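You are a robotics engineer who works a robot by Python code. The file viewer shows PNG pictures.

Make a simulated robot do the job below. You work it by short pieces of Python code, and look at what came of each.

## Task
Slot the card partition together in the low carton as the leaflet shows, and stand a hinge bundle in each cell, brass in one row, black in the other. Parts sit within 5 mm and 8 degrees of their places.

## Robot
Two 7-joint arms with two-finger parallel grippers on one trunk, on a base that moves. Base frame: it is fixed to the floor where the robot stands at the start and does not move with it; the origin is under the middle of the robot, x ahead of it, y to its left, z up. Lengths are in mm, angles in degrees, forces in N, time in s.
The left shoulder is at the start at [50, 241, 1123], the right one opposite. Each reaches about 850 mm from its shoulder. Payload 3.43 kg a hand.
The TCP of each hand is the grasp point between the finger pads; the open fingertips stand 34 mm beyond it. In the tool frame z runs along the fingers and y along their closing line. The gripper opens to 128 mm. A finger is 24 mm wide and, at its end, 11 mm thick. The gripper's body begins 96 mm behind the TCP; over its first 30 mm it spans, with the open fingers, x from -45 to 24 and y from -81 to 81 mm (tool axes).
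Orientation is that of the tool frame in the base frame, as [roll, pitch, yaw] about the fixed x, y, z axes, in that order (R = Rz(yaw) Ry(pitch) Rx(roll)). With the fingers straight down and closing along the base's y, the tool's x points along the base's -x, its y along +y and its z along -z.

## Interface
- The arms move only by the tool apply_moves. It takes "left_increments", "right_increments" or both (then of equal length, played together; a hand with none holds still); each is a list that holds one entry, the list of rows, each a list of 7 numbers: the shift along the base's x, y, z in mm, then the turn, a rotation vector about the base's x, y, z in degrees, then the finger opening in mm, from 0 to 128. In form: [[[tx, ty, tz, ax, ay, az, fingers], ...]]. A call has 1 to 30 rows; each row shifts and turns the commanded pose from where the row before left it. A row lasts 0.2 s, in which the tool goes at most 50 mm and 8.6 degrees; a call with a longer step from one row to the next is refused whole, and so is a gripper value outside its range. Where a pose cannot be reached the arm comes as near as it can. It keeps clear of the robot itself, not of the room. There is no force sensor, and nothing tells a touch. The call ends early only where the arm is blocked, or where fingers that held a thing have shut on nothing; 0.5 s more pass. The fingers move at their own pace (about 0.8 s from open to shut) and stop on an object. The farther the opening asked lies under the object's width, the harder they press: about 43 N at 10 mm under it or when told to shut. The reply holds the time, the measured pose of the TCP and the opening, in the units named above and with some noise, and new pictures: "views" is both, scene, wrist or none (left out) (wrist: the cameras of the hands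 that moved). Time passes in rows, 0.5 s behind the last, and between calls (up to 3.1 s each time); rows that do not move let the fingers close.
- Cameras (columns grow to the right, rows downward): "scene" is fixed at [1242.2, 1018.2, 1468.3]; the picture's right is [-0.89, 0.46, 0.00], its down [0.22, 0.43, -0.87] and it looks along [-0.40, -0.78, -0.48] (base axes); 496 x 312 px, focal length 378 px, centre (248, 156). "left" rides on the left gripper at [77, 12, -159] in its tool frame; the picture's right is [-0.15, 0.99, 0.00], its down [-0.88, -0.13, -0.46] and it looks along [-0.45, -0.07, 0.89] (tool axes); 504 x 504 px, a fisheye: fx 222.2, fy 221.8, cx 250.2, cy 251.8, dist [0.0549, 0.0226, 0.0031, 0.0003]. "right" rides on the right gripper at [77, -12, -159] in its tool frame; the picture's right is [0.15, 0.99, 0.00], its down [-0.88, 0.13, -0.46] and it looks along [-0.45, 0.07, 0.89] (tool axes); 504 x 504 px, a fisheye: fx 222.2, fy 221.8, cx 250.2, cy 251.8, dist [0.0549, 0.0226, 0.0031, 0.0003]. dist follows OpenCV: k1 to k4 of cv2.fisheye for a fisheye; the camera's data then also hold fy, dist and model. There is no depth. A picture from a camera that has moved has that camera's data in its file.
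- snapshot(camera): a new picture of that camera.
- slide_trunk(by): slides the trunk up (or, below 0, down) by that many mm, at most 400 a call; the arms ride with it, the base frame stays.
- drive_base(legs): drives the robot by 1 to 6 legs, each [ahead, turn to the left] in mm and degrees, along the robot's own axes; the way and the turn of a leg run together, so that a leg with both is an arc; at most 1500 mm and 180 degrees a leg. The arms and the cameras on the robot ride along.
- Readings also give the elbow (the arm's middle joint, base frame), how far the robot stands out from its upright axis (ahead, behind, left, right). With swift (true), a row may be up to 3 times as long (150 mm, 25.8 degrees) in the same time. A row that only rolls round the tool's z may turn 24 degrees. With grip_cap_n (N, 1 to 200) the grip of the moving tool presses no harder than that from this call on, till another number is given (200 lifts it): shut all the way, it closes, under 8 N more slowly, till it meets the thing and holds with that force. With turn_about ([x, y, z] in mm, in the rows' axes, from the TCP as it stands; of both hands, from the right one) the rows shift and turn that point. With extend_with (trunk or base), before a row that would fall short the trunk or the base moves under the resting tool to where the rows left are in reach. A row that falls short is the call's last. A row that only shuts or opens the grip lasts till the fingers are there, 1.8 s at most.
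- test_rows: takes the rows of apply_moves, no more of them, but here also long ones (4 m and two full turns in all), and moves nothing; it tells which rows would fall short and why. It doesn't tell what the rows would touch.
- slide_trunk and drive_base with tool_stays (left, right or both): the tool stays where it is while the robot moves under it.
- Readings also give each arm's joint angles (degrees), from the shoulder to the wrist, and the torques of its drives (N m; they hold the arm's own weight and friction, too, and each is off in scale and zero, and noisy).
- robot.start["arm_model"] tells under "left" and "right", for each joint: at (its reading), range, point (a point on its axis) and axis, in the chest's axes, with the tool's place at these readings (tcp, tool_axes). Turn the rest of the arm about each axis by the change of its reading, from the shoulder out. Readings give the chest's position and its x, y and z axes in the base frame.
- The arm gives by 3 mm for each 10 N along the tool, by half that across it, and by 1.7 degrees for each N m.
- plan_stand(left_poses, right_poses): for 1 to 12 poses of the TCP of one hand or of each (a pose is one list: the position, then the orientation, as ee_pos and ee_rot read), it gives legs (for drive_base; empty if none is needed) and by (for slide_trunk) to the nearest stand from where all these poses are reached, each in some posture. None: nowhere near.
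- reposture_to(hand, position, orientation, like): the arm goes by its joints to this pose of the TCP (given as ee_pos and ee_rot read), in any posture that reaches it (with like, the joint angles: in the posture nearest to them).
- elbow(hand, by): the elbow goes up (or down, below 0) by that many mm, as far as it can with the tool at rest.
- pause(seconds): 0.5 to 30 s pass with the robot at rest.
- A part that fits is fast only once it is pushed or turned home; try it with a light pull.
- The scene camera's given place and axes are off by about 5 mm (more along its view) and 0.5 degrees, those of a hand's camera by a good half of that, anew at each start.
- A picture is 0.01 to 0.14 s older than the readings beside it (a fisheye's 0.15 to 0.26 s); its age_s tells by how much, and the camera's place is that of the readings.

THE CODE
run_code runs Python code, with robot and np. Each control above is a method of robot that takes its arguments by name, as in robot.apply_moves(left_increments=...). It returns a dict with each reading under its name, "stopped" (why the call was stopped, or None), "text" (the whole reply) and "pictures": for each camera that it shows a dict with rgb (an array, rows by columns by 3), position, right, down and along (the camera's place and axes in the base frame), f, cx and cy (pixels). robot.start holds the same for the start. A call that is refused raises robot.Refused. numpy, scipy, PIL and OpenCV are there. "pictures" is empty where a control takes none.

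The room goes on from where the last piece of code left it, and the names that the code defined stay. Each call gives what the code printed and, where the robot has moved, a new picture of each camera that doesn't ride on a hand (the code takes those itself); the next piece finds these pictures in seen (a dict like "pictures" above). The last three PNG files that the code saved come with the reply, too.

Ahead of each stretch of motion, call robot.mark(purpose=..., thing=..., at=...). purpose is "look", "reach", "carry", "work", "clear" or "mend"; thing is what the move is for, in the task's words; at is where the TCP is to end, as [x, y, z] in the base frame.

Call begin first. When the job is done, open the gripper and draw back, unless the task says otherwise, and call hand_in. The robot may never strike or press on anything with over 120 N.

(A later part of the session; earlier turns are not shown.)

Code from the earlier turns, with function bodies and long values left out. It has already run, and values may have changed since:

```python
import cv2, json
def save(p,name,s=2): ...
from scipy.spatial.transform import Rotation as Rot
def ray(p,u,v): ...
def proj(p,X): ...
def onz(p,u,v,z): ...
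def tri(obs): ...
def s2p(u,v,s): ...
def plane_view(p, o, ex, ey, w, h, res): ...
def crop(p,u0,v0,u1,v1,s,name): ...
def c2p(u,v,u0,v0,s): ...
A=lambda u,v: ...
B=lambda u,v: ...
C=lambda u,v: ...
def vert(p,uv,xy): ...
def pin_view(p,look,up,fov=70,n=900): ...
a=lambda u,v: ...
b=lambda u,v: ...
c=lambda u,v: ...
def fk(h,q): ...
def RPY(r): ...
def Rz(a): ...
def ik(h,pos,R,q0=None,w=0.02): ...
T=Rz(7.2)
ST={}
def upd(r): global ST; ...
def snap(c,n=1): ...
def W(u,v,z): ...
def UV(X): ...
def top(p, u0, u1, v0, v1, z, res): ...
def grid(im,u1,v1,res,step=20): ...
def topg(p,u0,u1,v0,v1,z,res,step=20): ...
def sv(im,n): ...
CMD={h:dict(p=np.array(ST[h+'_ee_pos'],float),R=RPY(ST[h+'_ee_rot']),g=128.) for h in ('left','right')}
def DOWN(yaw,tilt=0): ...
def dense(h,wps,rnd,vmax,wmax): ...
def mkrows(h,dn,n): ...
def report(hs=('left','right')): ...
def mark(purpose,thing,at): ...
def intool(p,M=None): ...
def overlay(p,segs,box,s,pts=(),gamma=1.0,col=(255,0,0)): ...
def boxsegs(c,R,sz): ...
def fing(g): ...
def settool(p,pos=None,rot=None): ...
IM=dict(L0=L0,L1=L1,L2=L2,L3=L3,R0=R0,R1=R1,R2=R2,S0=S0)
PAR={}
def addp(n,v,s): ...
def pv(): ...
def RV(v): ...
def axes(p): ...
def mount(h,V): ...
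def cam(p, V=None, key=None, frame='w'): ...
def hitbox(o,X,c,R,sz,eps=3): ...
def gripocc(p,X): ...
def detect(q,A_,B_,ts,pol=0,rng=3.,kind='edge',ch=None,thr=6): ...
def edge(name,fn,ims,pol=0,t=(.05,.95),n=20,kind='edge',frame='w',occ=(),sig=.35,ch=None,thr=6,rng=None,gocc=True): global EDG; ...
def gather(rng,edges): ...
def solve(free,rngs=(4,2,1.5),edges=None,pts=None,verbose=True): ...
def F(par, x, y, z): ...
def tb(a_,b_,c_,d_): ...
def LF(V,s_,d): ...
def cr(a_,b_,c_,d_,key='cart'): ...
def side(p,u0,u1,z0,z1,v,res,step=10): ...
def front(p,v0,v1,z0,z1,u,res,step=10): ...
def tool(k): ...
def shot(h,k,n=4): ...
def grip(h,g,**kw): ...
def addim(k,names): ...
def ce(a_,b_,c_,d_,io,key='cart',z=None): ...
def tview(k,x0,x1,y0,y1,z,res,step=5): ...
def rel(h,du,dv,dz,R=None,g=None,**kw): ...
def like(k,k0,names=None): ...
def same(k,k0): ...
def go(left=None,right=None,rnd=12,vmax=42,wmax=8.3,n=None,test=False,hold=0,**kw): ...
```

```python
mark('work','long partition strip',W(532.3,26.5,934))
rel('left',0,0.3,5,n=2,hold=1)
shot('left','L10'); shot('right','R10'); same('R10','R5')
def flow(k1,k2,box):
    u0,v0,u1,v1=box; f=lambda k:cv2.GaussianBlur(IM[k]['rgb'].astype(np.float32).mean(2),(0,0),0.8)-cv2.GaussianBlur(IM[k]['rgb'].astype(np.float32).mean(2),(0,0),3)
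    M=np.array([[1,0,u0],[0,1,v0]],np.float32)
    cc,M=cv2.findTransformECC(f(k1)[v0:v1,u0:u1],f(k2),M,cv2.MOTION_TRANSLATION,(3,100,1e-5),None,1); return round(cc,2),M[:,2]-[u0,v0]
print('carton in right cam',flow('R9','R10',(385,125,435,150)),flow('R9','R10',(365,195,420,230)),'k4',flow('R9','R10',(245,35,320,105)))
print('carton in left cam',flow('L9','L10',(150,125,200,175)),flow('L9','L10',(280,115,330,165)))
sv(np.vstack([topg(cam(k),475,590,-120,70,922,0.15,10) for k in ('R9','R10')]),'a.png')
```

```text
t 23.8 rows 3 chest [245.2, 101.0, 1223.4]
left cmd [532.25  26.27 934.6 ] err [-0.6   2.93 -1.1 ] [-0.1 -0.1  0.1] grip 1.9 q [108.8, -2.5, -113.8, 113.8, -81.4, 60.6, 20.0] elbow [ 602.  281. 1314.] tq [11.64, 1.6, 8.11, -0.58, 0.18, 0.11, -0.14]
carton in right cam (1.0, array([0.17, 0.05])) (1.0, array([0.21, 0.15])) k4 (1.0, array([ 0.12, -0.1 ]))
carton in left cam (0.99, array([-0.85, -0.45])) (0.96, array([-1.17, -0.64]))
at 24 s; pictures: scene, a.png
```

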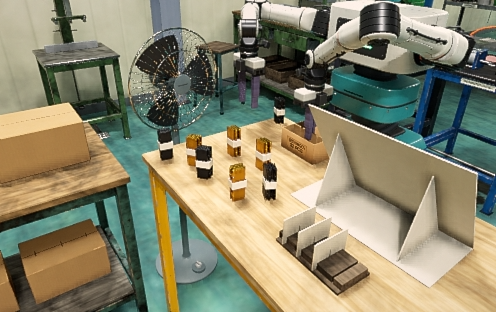

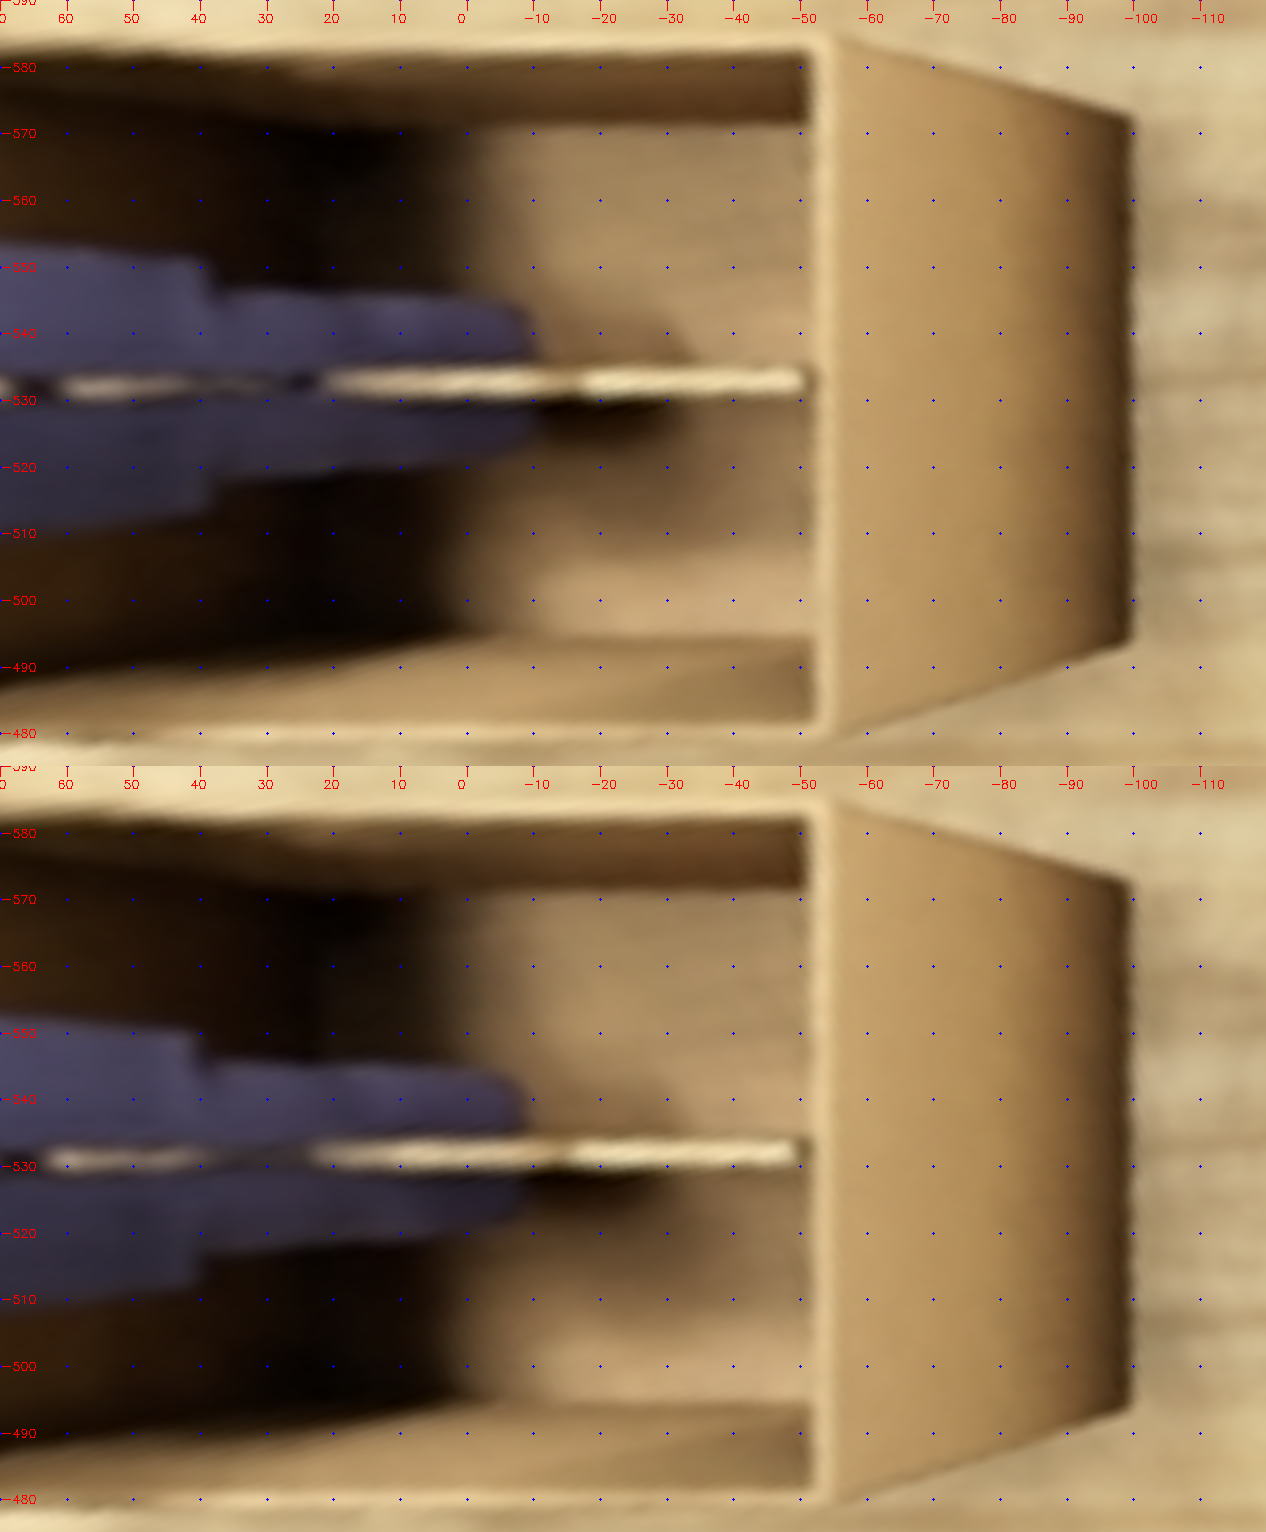

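```python
mark('work','long partition strip',W(532,26.3,931.5))
rel('left',0.1,-1.2,-8,n=3,hold=1)
shot('left','L11'); shot('right','R11'); same('R11','R5')
print('carton in right cam',flow('R9','R11',(385,125,435,150)),'strip',flow('R9','R11',(418,173,440,195)))
print('carton in left cam',flow('L9','L11',(150,125,200,175)),flow('L9','L11',(280,115,330,165)))
like('L11','L9'); solve(['L11'],(2,1.5),verbose=False); print(UV(tool('L11')[0]))
sv(np.vstack([topg(cam(k),475,590,-70,120,922,0.15,10) for k in ('R11','L11')]),'a.png')
```

```text
t 24.7 rows 4 chest [243.8, 103.9, 1223.1]
left cmd [532.35  25.07 926.6 ] err [-1.35  1.39  5.4 ] [-0.1 -0.   0.1] grip 1.9 q [108.4, -2.8, -114.0, 113.3, -81.6, 60.6, 20.0] elbow [ 600.  280. 1311.] tq [8.3, 0.5, 3.92, -0.63, -0.59, -0.61, -0.02]
carton in right cam (0.99, array([-0.54,  0.21])) strip (1.0, array([-0.35, -0.59]))
carton in left cam (0.99, array([-1.05,  0.76])) (0.95, array([-1.01,  0.55]))
L11 [-0.15 -0.29 -0.19  0.    0.02  0.01] +- [0.12 0.11 0.26 0.06 0.06 0.05]
[531.6   26.35 931.42]
at 25 s; pictures: scene, a.png
```

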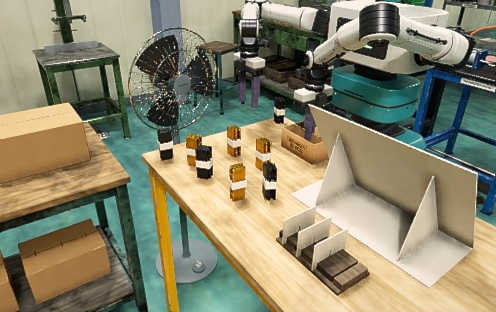

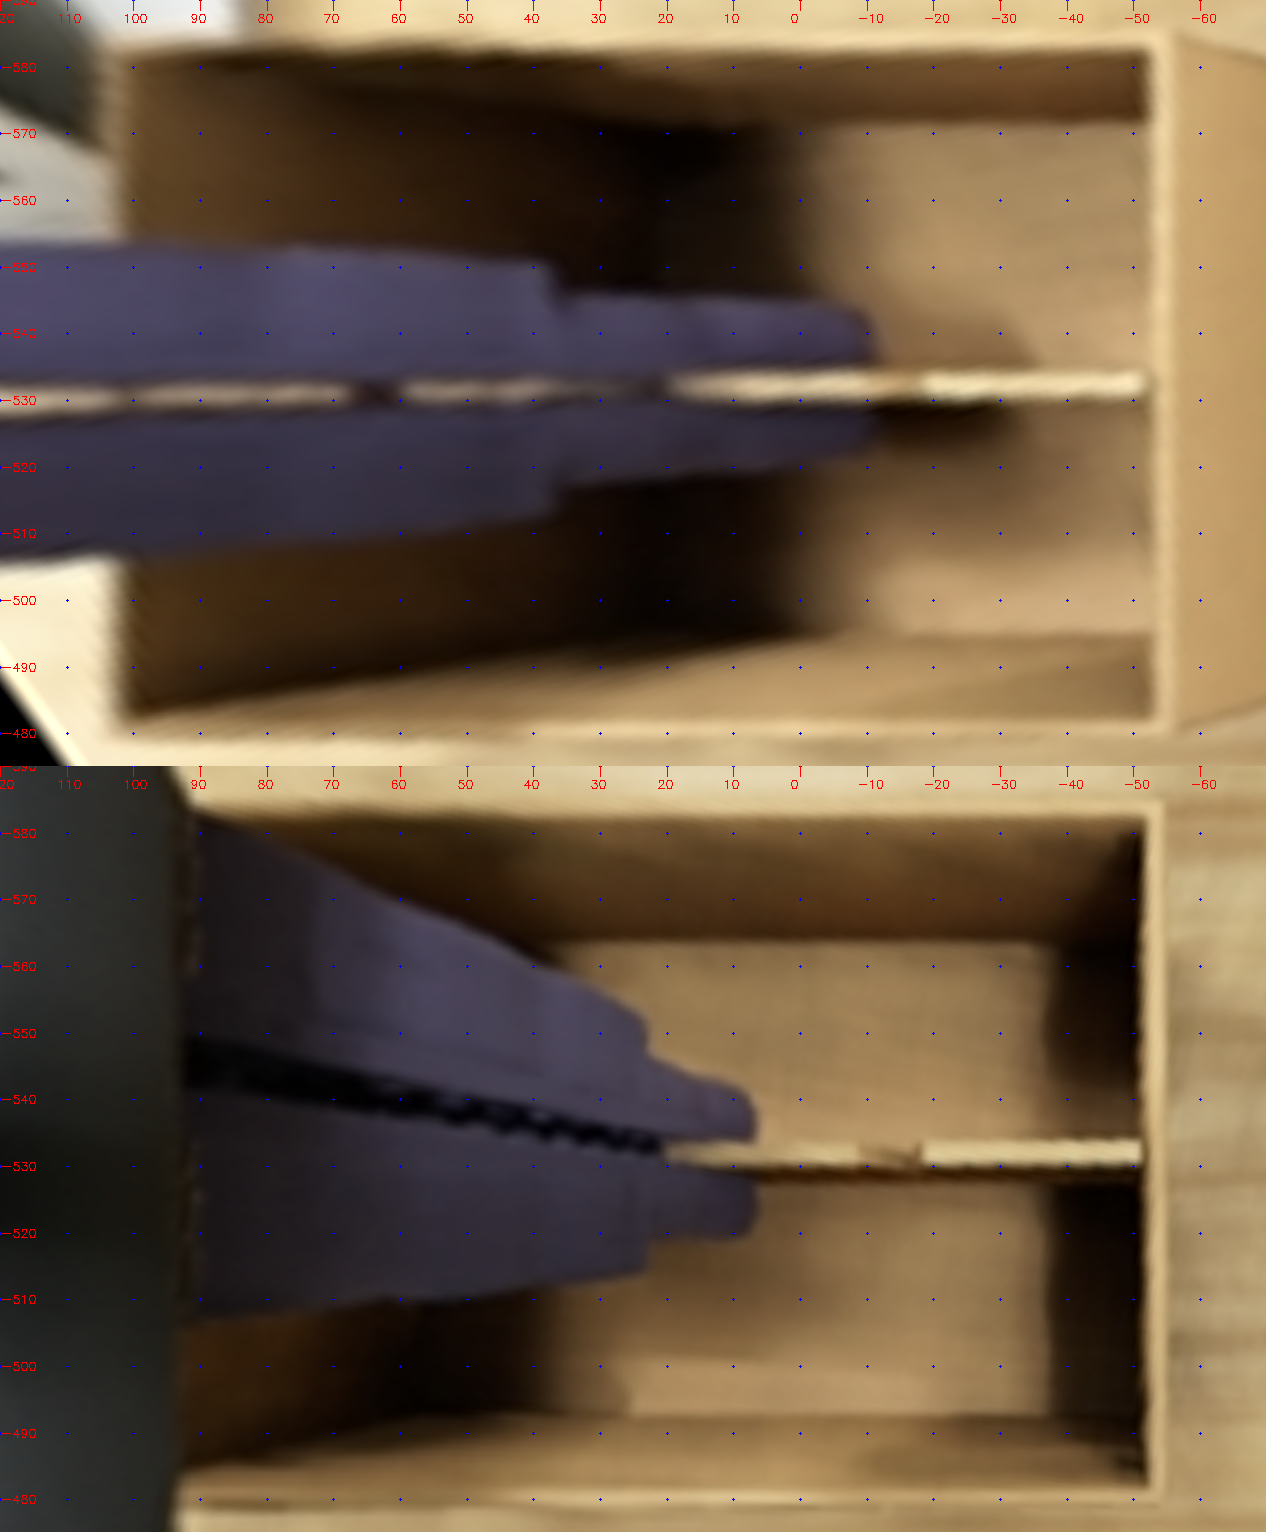

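```python
mark('clear','long partition strip',W(532,26,1000))
rel('left',0,0,5.2,n=2)
upd(robot.apply_moves(views='none',left_increments=[[[0,0,0,0,0,0,8]]*3])); CMD['left']['g']=8.; report()
shot('left','L12'); shot('right','R12')
like('L12','L9'); like('R12','R5'); IM['R12']['occ']=[(W(532,25,888),T,[12,160,76]),(W(532,25,960),T,[50,34,130])]; solve(['L12','R12'],(2,1.5),verbose=False); print(UV(tool('L12')[0]))
sv(np.vstack([topg(cam(k),475,590,-70,120,922,0.15,10) for k in ('R12','L12')]),'a.png')
sv(np.hstack([tview(k,0,90,-20,20,10,0.08) for k in ('L11','L12')]),'b.png')
```

```text
t 25.3 rows 2 chest [245.5, 103.2, 1223.2]
left cmd [532.35  25.07 931.8 ] err [-0.98  1.14  0.4 ] [-0.1  0.1  0.1] grip 1.9 q [108.4, -2.8, -113.9, 113.3, -81.4, 60.6, 19.9] elbow [ 600.  280. 1311.] tq [11.55, 1.34, 7.75, -0.47, -0.37, -0.15, -0.07]
left cmd [532.35  25.07 931.8 ] err [ 0.36  2.18 -0.7 ] [-0.1 -0.   0.1] grip 7.9 q [108.3, -2.9, -114.0, 113.2, -81.6, 60.5, 19.9] elbow [ 600.  280. 1311.] tq [11.58, 1.38, 7.58, -0.2, 0.07, -0.04, -0.07]
right cmd [ 610. -225.  990.] err [-0.61 -0.15 -0.4 ] [ 0.1 -0.  -0.1] grip 69.2 q [106.3, 72.2, -107.4, 127.4, -87.1, 85.4, -125.2] elbow [ 421. -459. 1250.] tq [7.47, -0.99, 5.33, -1.67, -0.09, 0.11, -0.15]
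L12 [-0.98 -0.56 -0.45  0.    0.02  0.  ] +- [0.12 0.1  0.27 0.06 0.06 0.05]
R12 [ 0.17 -0.26  0.39 -0.02 -0.01  0.05] +- [0.25 0.25 0.32 0.05 0.05 0.05]
[532.18  26.04 930.51]
at 27 s; pictures: scene, a.png, b.png
```

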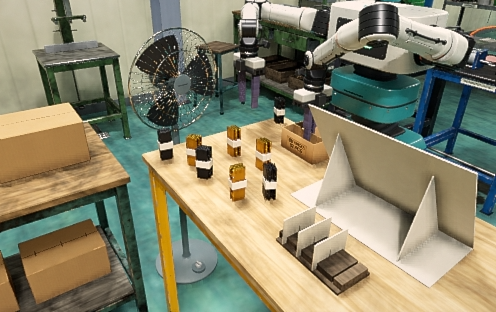

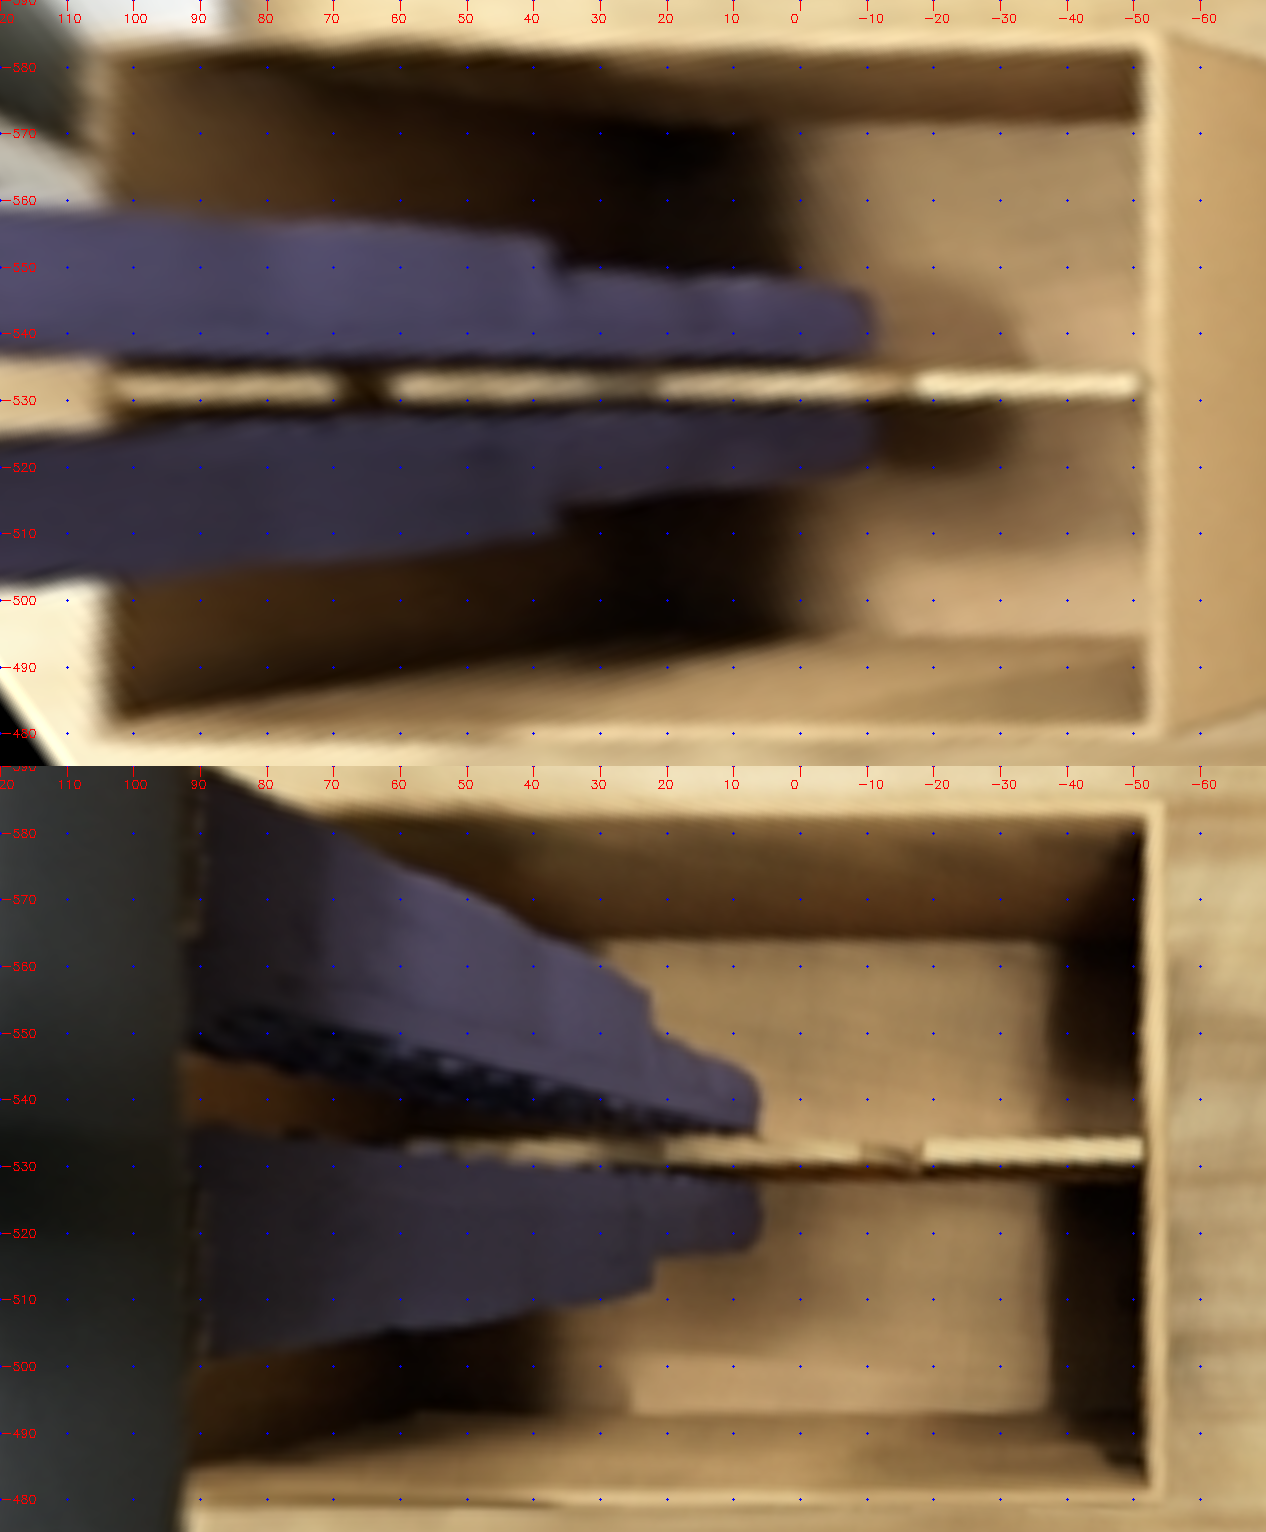

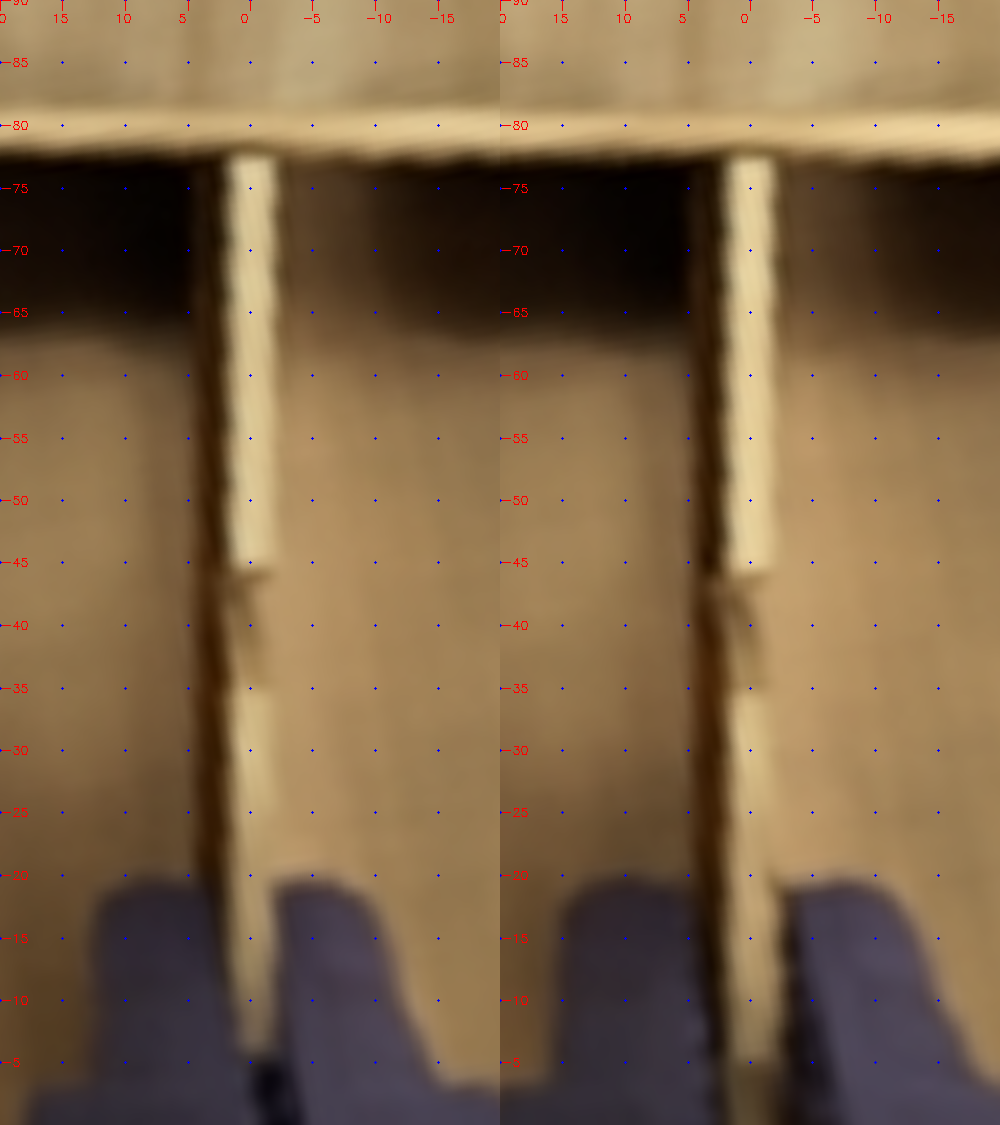

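```python
OFFR=W(0,0.5,-2.0)
def to_rack(i,y0):
    s=PAR['s%d'%i][0]; t=W(s[0]-25,s[1],935.6)-OFFR; c0=CMD['left']['p']
    return [(c0+[0,0,85],None,24),(W(650,45,1050),DOWN(y0*0.6)),(W(795,150,1052),DOWN(y0*0.3)),(t+W(0,-35,100),DOWN(0.1)),(t+W(0,0,65),DOWN(0.1)),(t,DOWN(0.1),20)],t
wl,t=to_rack(0,-90)
rp=go(left=wl,rnd=14,test=True)
for a_ in rp['left'][1]: print(UV(a_[0]).round(1),UV(a_[1][:,0]))
```

```text
19 rows: every row is in reach
[532.4  25.1 952.1] [ 0. -1. -0.]
[532.5  25.1 992.6] [ 0. -1. -0.]
[ 545.6   27.3 1019.3] [ 0.06 -1.   -0.  ]
[ 570.3   31.5 1027.5] [ 0.2  -0.98 -0.  ]
[ 596.6   36.  1034.9] [ 0.34 -0.94 -0.  ]
[ 623.    40.4 1042.4] [ 0.47 -0.88 -0.  ]
[ 650.2   47.7 1048.8] [ 0.58 -0.81 -0.  ]
[ 683.9   69.6 1050.5] [ 0.67 -0.74  0.  ]
[ 716.8   93.4 1050.9] [ 0.75 -0.66  0.  ]
[ 749.7  117.2 1051.4] [ 0.81 -0.58  0.  ]
[ 782.2  141.4 1051.7] [ 0.87 -0.49  0.  ]
[ 800.7  176.5 1049.6] [ 0.92 -0.38  0.  ]
[ 809.2  216.  1046.1] [ 0.96 -0.27  0.  ]
[ 817.8  255.5 1042.6] [ 0.99 -0.16  0.  ]
[ 826.2  294.8 1038.6] [ 1.   -0.04  0.  ]
[ 829.8  327.4 1021.2] [1. 0. 0.]
[829.8 345.8 986.3] [1. 0. 0.]
[829.8 346.3 953.8] [1. 0. 0.]
[829.8 346.3 937.6] [1. 0. 0.]
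at 27 s; pictures: scene
```

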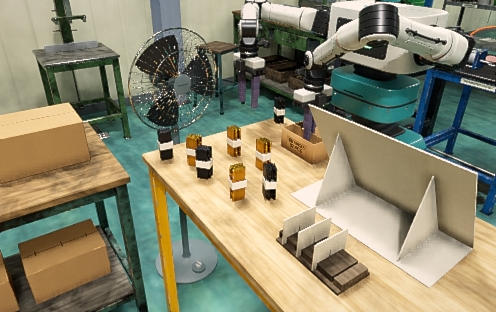

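```python
grip('left',24)
mark('reach','cross strip',t+OFFR)
wl,t=to_rack(0,-90)
go(left=wl,rnd=14,hold=1)
shot('left','L13'); shot('right','R13'); like('L13','L4'); like('R13','R12'); solve(['L13','R13'],(2,1.5),verbose=False); print(UV(tool('L13')[0]))
sv(topg(cam('R13'),475,590,-70,120,922,0.15,10),'a.png')
sv(topg(cam('L13'),790,920,310,470,926,0.13,10),'b.png')
```

```text
t 27.5
left cmd [532.35  25.07 931.8 ] err [ 0.36  2.18 -0.6 ] [-0.1 -0.   0.1] grip 24.1 q [108.3, -2.9, -114.0, 113.2, -81.6, 60.6, 19.9] elbow [ 600.  280. 1311.] tq [11.41, 1.59, 7.98, -0.15, 0.09, -0.04, -0.05]
t 31.8 rows 20 chest [245.7, 103.1, 1223.2]
left cmd [829.8  346.29 937.6 ] err [-1.84 -1.34 -0.3 ] [-0.1  0.2  0. ] grip 19.9 q [103.2, 31.6, -125.4, 68.0, -67.6, 69.2, 28.3] elbow [ 573.  464. 1275.] tq [17.14, -0.23, 7.2, -1.33, -0.07, -0.11, -0.06]
L13 [ 1.17 -2.06  0.5   0.07 -0.05 -0.03] +- [0.14 0.17 0.33 0.04 0.05 0.05]
R13 [ 0.21 -0.31  0.47 -0.01 -0.01  0.04] +- [0.25 0.24 0.31 0.05 0.05 0.05]
[829.81 342.59 937.81]
at 32 s; pictures: scene, a.png, b.png
```

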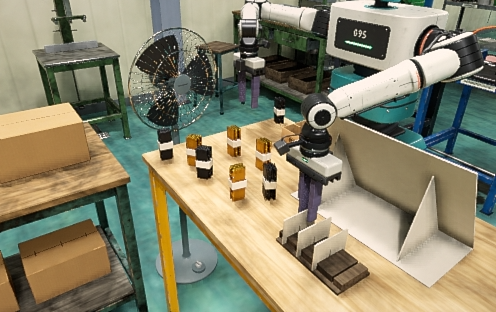

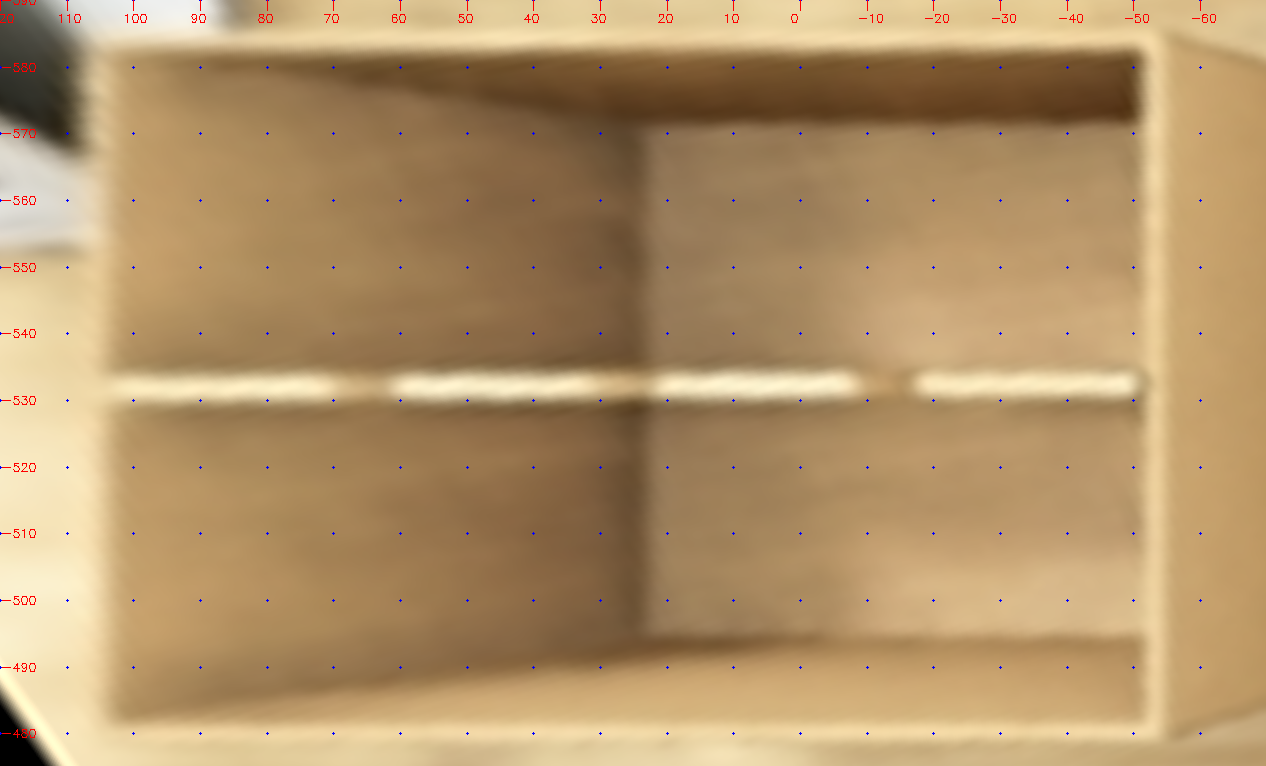

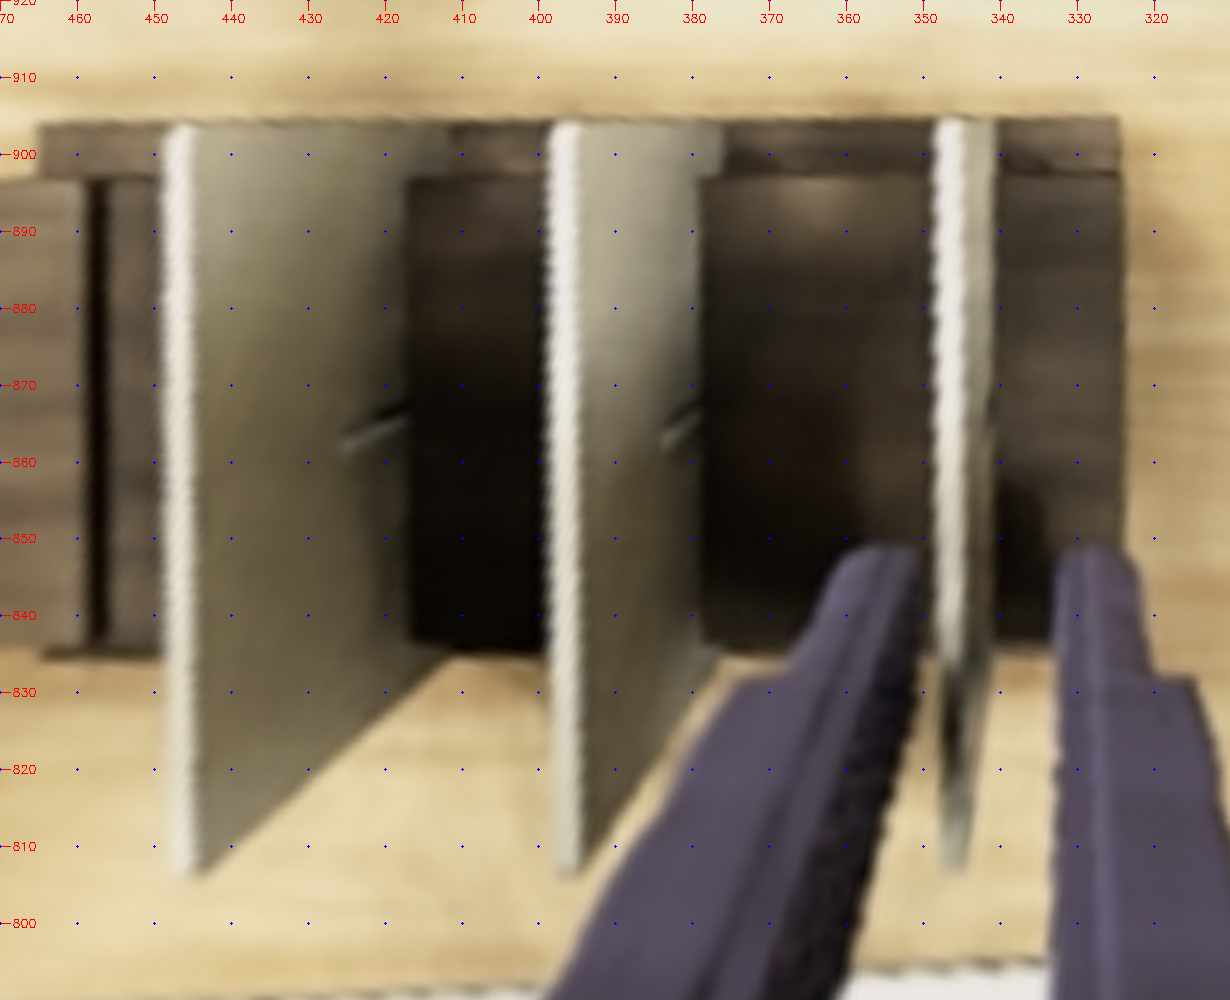

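```python
def rows(h,rs,**kw):
    out=[]
    for du,dv,dz,g in rs:
        d=W(du,dv,dz); out.append([*map(float,d),0,0,0,float(g)]); CMD[h]['p']=CMD[h]['p']+d; CMD[h]['g']=float(g)
    r=upd(robot.apply_moves(views='none',**{h+'_increments':[out]},**kw)); print('t',ST['time'],ST['chest position'],ST['robot x, y, heading']); report([h])
    if r.get('stopped'): raise RuntimeError('stopped')
rows('left',[(0,3.2,-1,14),(0,0,0,14),(0,0,0,0)])
shot('left','L14'); like('L14','L4',['t_','r_','s1','s2']); solve(['L14'],(2,1.5),verbose=False); print(UV(tool('L14')[0]))
sv(topg(cam('L14'),790,920,310,470,926,0.13,10),'b.png')
```

```text
t 32.6 [245.7, 103.1, 1223.2] [241.5, 104.0, 7.7]
left cmd [829.8  349.49 936.6 ] err [-0.45 -1.49 -0.4 ] [-0.1  0.1  0. ] grip 1.9 q [103.1, 31.9, -125.4, 67.8, -67.6, 69.1, 27.9] elbow [ 571.  465. 1272.] tq [16.41, -0.21, 7.67, -1.11, 0.03, 0.0, -0.06]
L14 [ 0.64 -2.    0.12  0.1  -0.02 -0.06] +- [0.15 0.25 0.36 0.04 0.05 0.05]
[829.65 346.4  936.88]
at 33 s; pictures: scene, b.png
```

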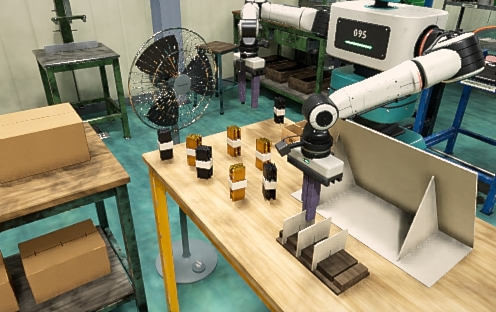

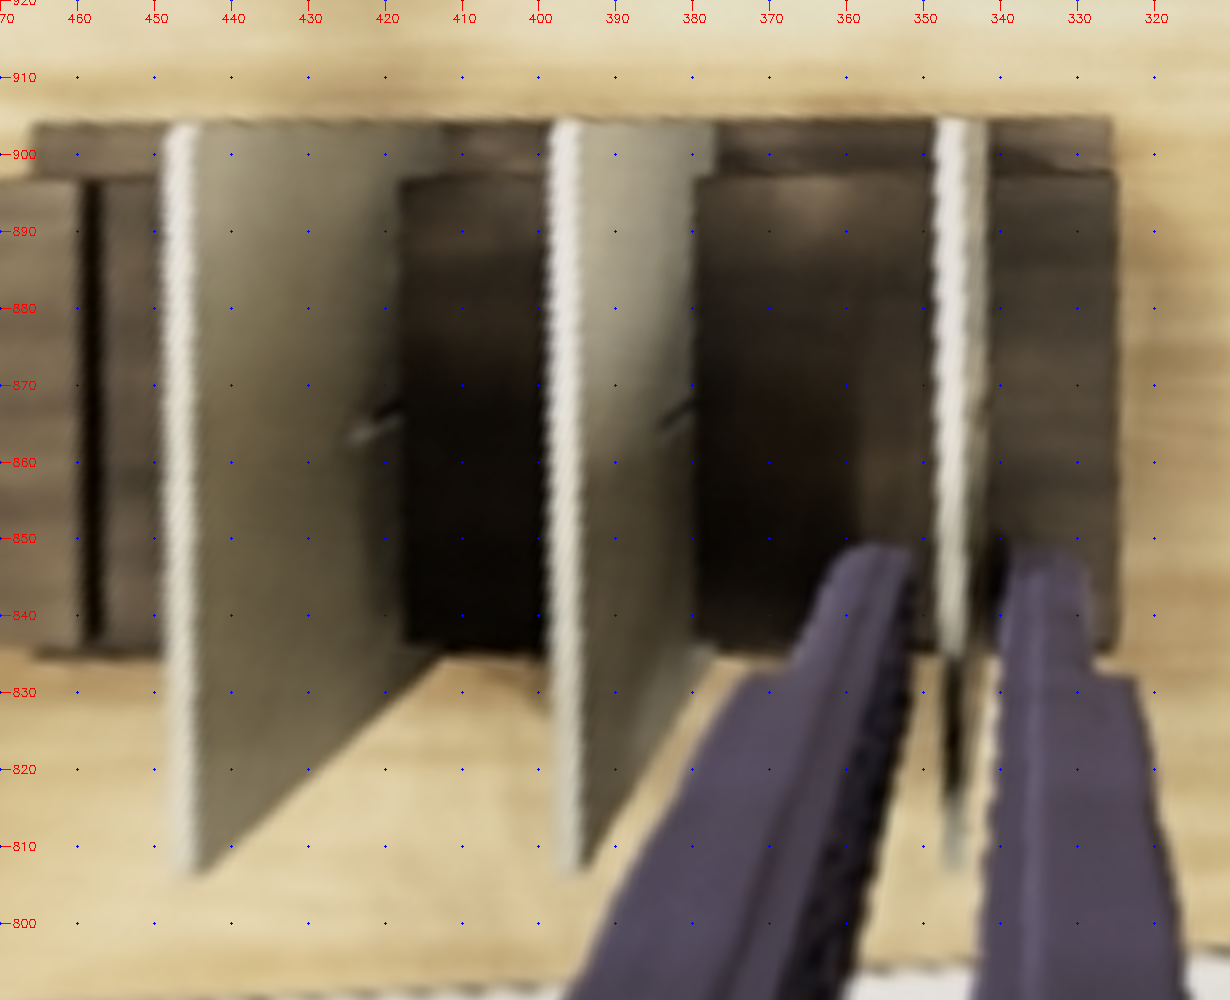

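```python
OFFC=W(-0.3,0.6,-1.0)
def to_carton(v,xc):
    c0=CMD['left']['p']; t=W(532.1-xc,v,1008.5)-OFFC
    return [(c0+[0,0,118],None,0),(W(815,200,1082),None),(W(715,60,1082),None),(W(570,v+3,1058),DOWN(0.2)),(t+W(8,0,14),DOWN(0.2)),(t,DOWN(0.2))]
wl=to_carton(26.1,25.7)
rp=go(left=wl,rnd=16,test=True)
mark('carry','cross strip',W(506.4,26.1,933))
go(left=wl,rnd=16,hold=2)
shot('left','L15'); shot('right','R15'); q=shot('scene','S15',2)
save(IM['L15'],'a.png')
sv(np.vstack([topg(cam(k),475,590,-70,120,922,0.15,10) for k in ('R15','L15')]),'b.png')
sv(side(cam('R15'),470,595,900,1020,24.6,0.15),'c.png')
```

```text
18 rows: every row is in reach
t 36.7 rows 20 chest [245.7, 103.2, 1223.3]
left cmd [ 506.7   25.5 1009.5] err [-1.25  0.56 -1.8 ] [-0.1  0.1 -0.1] grip 1.6 q [129.1, -4.4, -111.9, 117.2, -59.8, 54.2, 103.5] elbow [ 547.  272. 1411.] tq [9.56, 3.58, 6.44, -1.42, 0.05, 0.05, -0.14]
at 37 s; pictures: scene, a.png, b.png, c.png
```

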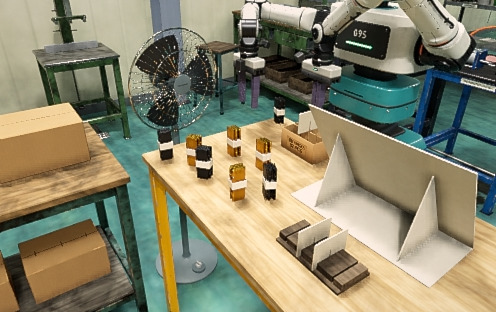

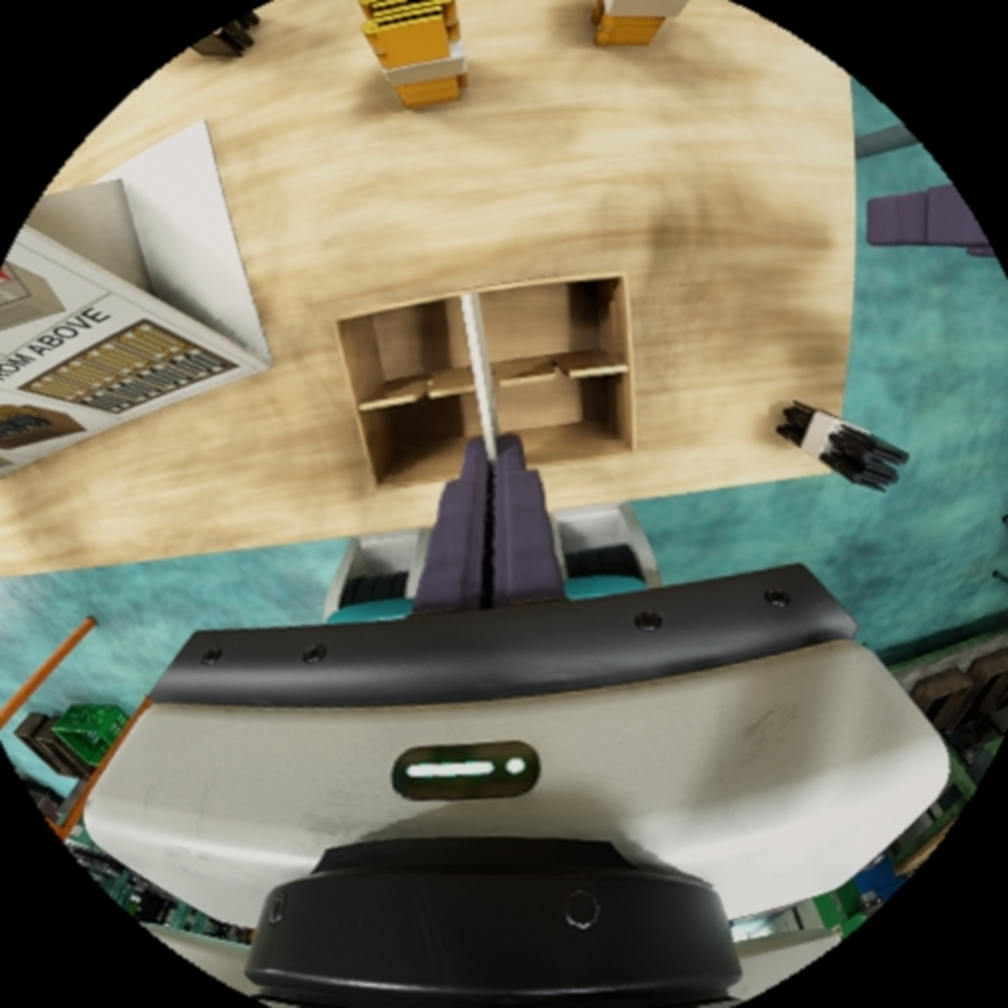

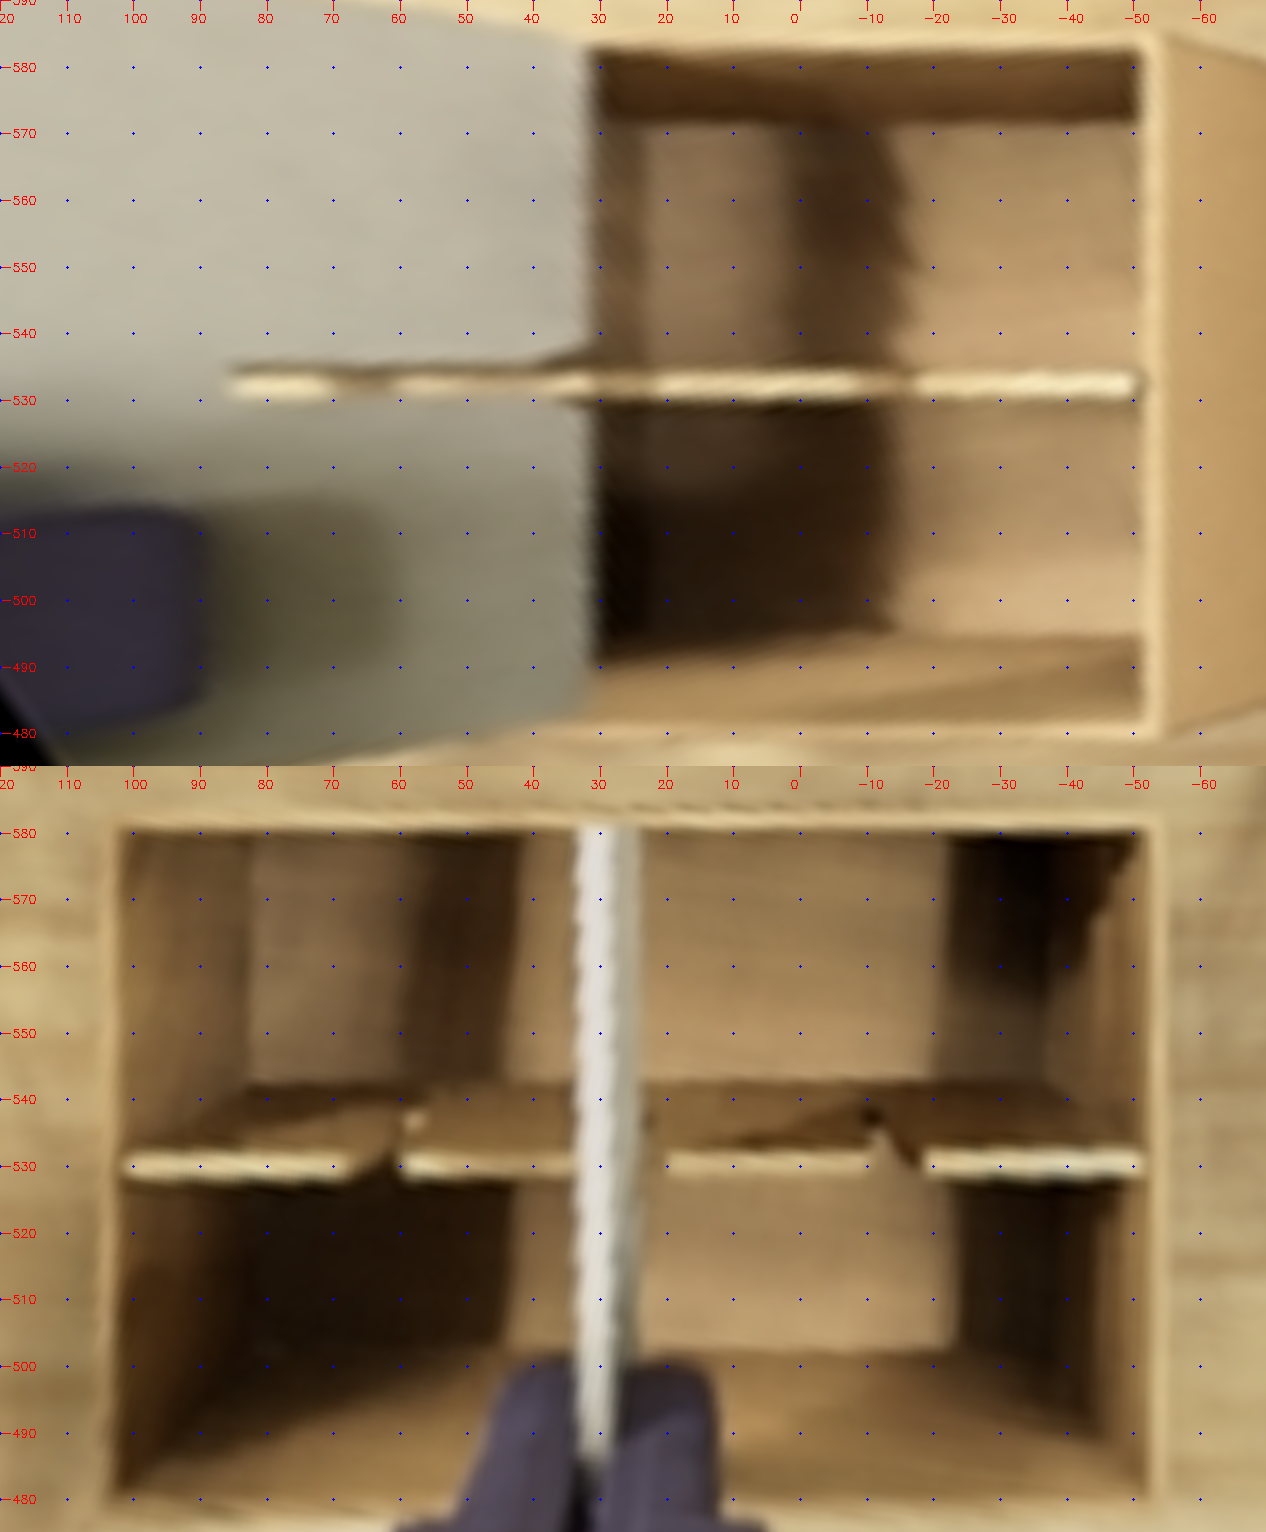

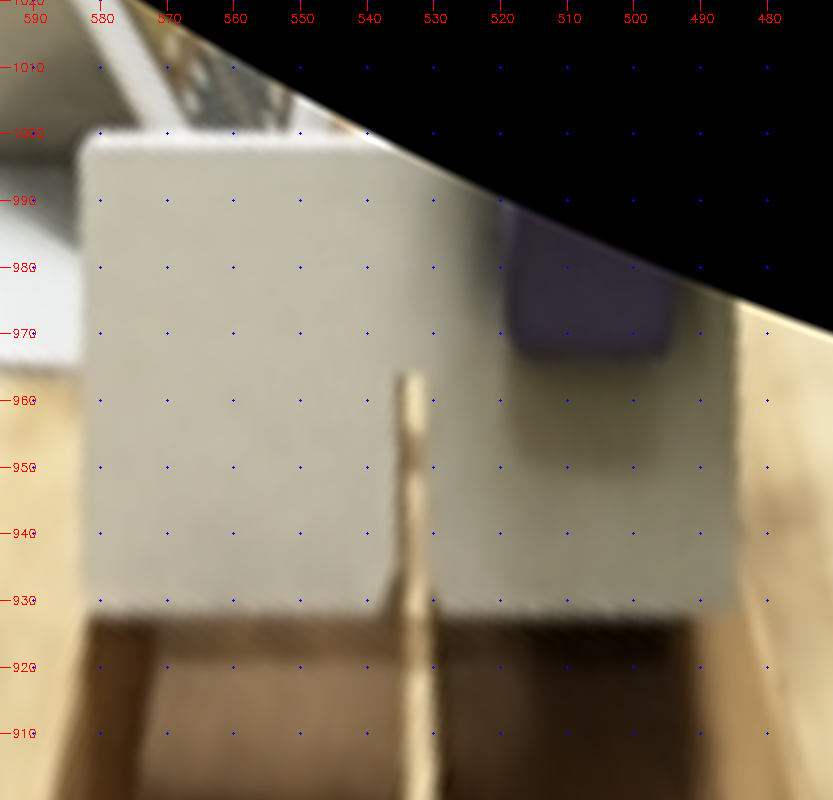

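```python
rows('left',[(-1.0,-0.4,-0.7,0),(-0.3,-0.15,-1.3,0),(0,0,-2,0),(0,0,-3,0),(0,0,-4,0),(0,0,-5,0),(0,0,-4,0),(0,0,0,0),(0,0,0,0)])
def look2(n,v):
    shot('left','L%d'%n); shot('right','R%d'%n)
    sv(np.vstack([topg(cam(k%n),475,590,-70,120,922,0.15,10) for k in ('R%d','L%d')]),'a.png')
    sv(side(cam('R%d'%n),470,595,850,1005,v-1.5,0.15),'b.png')
look2(16,26.1)
```

```text
t 38.6 [245.7, 103.1, 1223.3] [241.5, 104.0, 7.7]
left cmd [505.4   24.95 989.5 ] err [-0.58  2.5  -0.5 ] [-0.   0.1 -0.1] grip 1.6 q [127.8, -6.3, -114.2, 117.6, -62.3, 51.5, 105.3] elbow [ 552.  261. 1406.] tq [10.13, 3.11, 6.47, -1.34, 0.03, 0.01, -0.09]
at 39 s; pictures: scene, a.png, b.png
```

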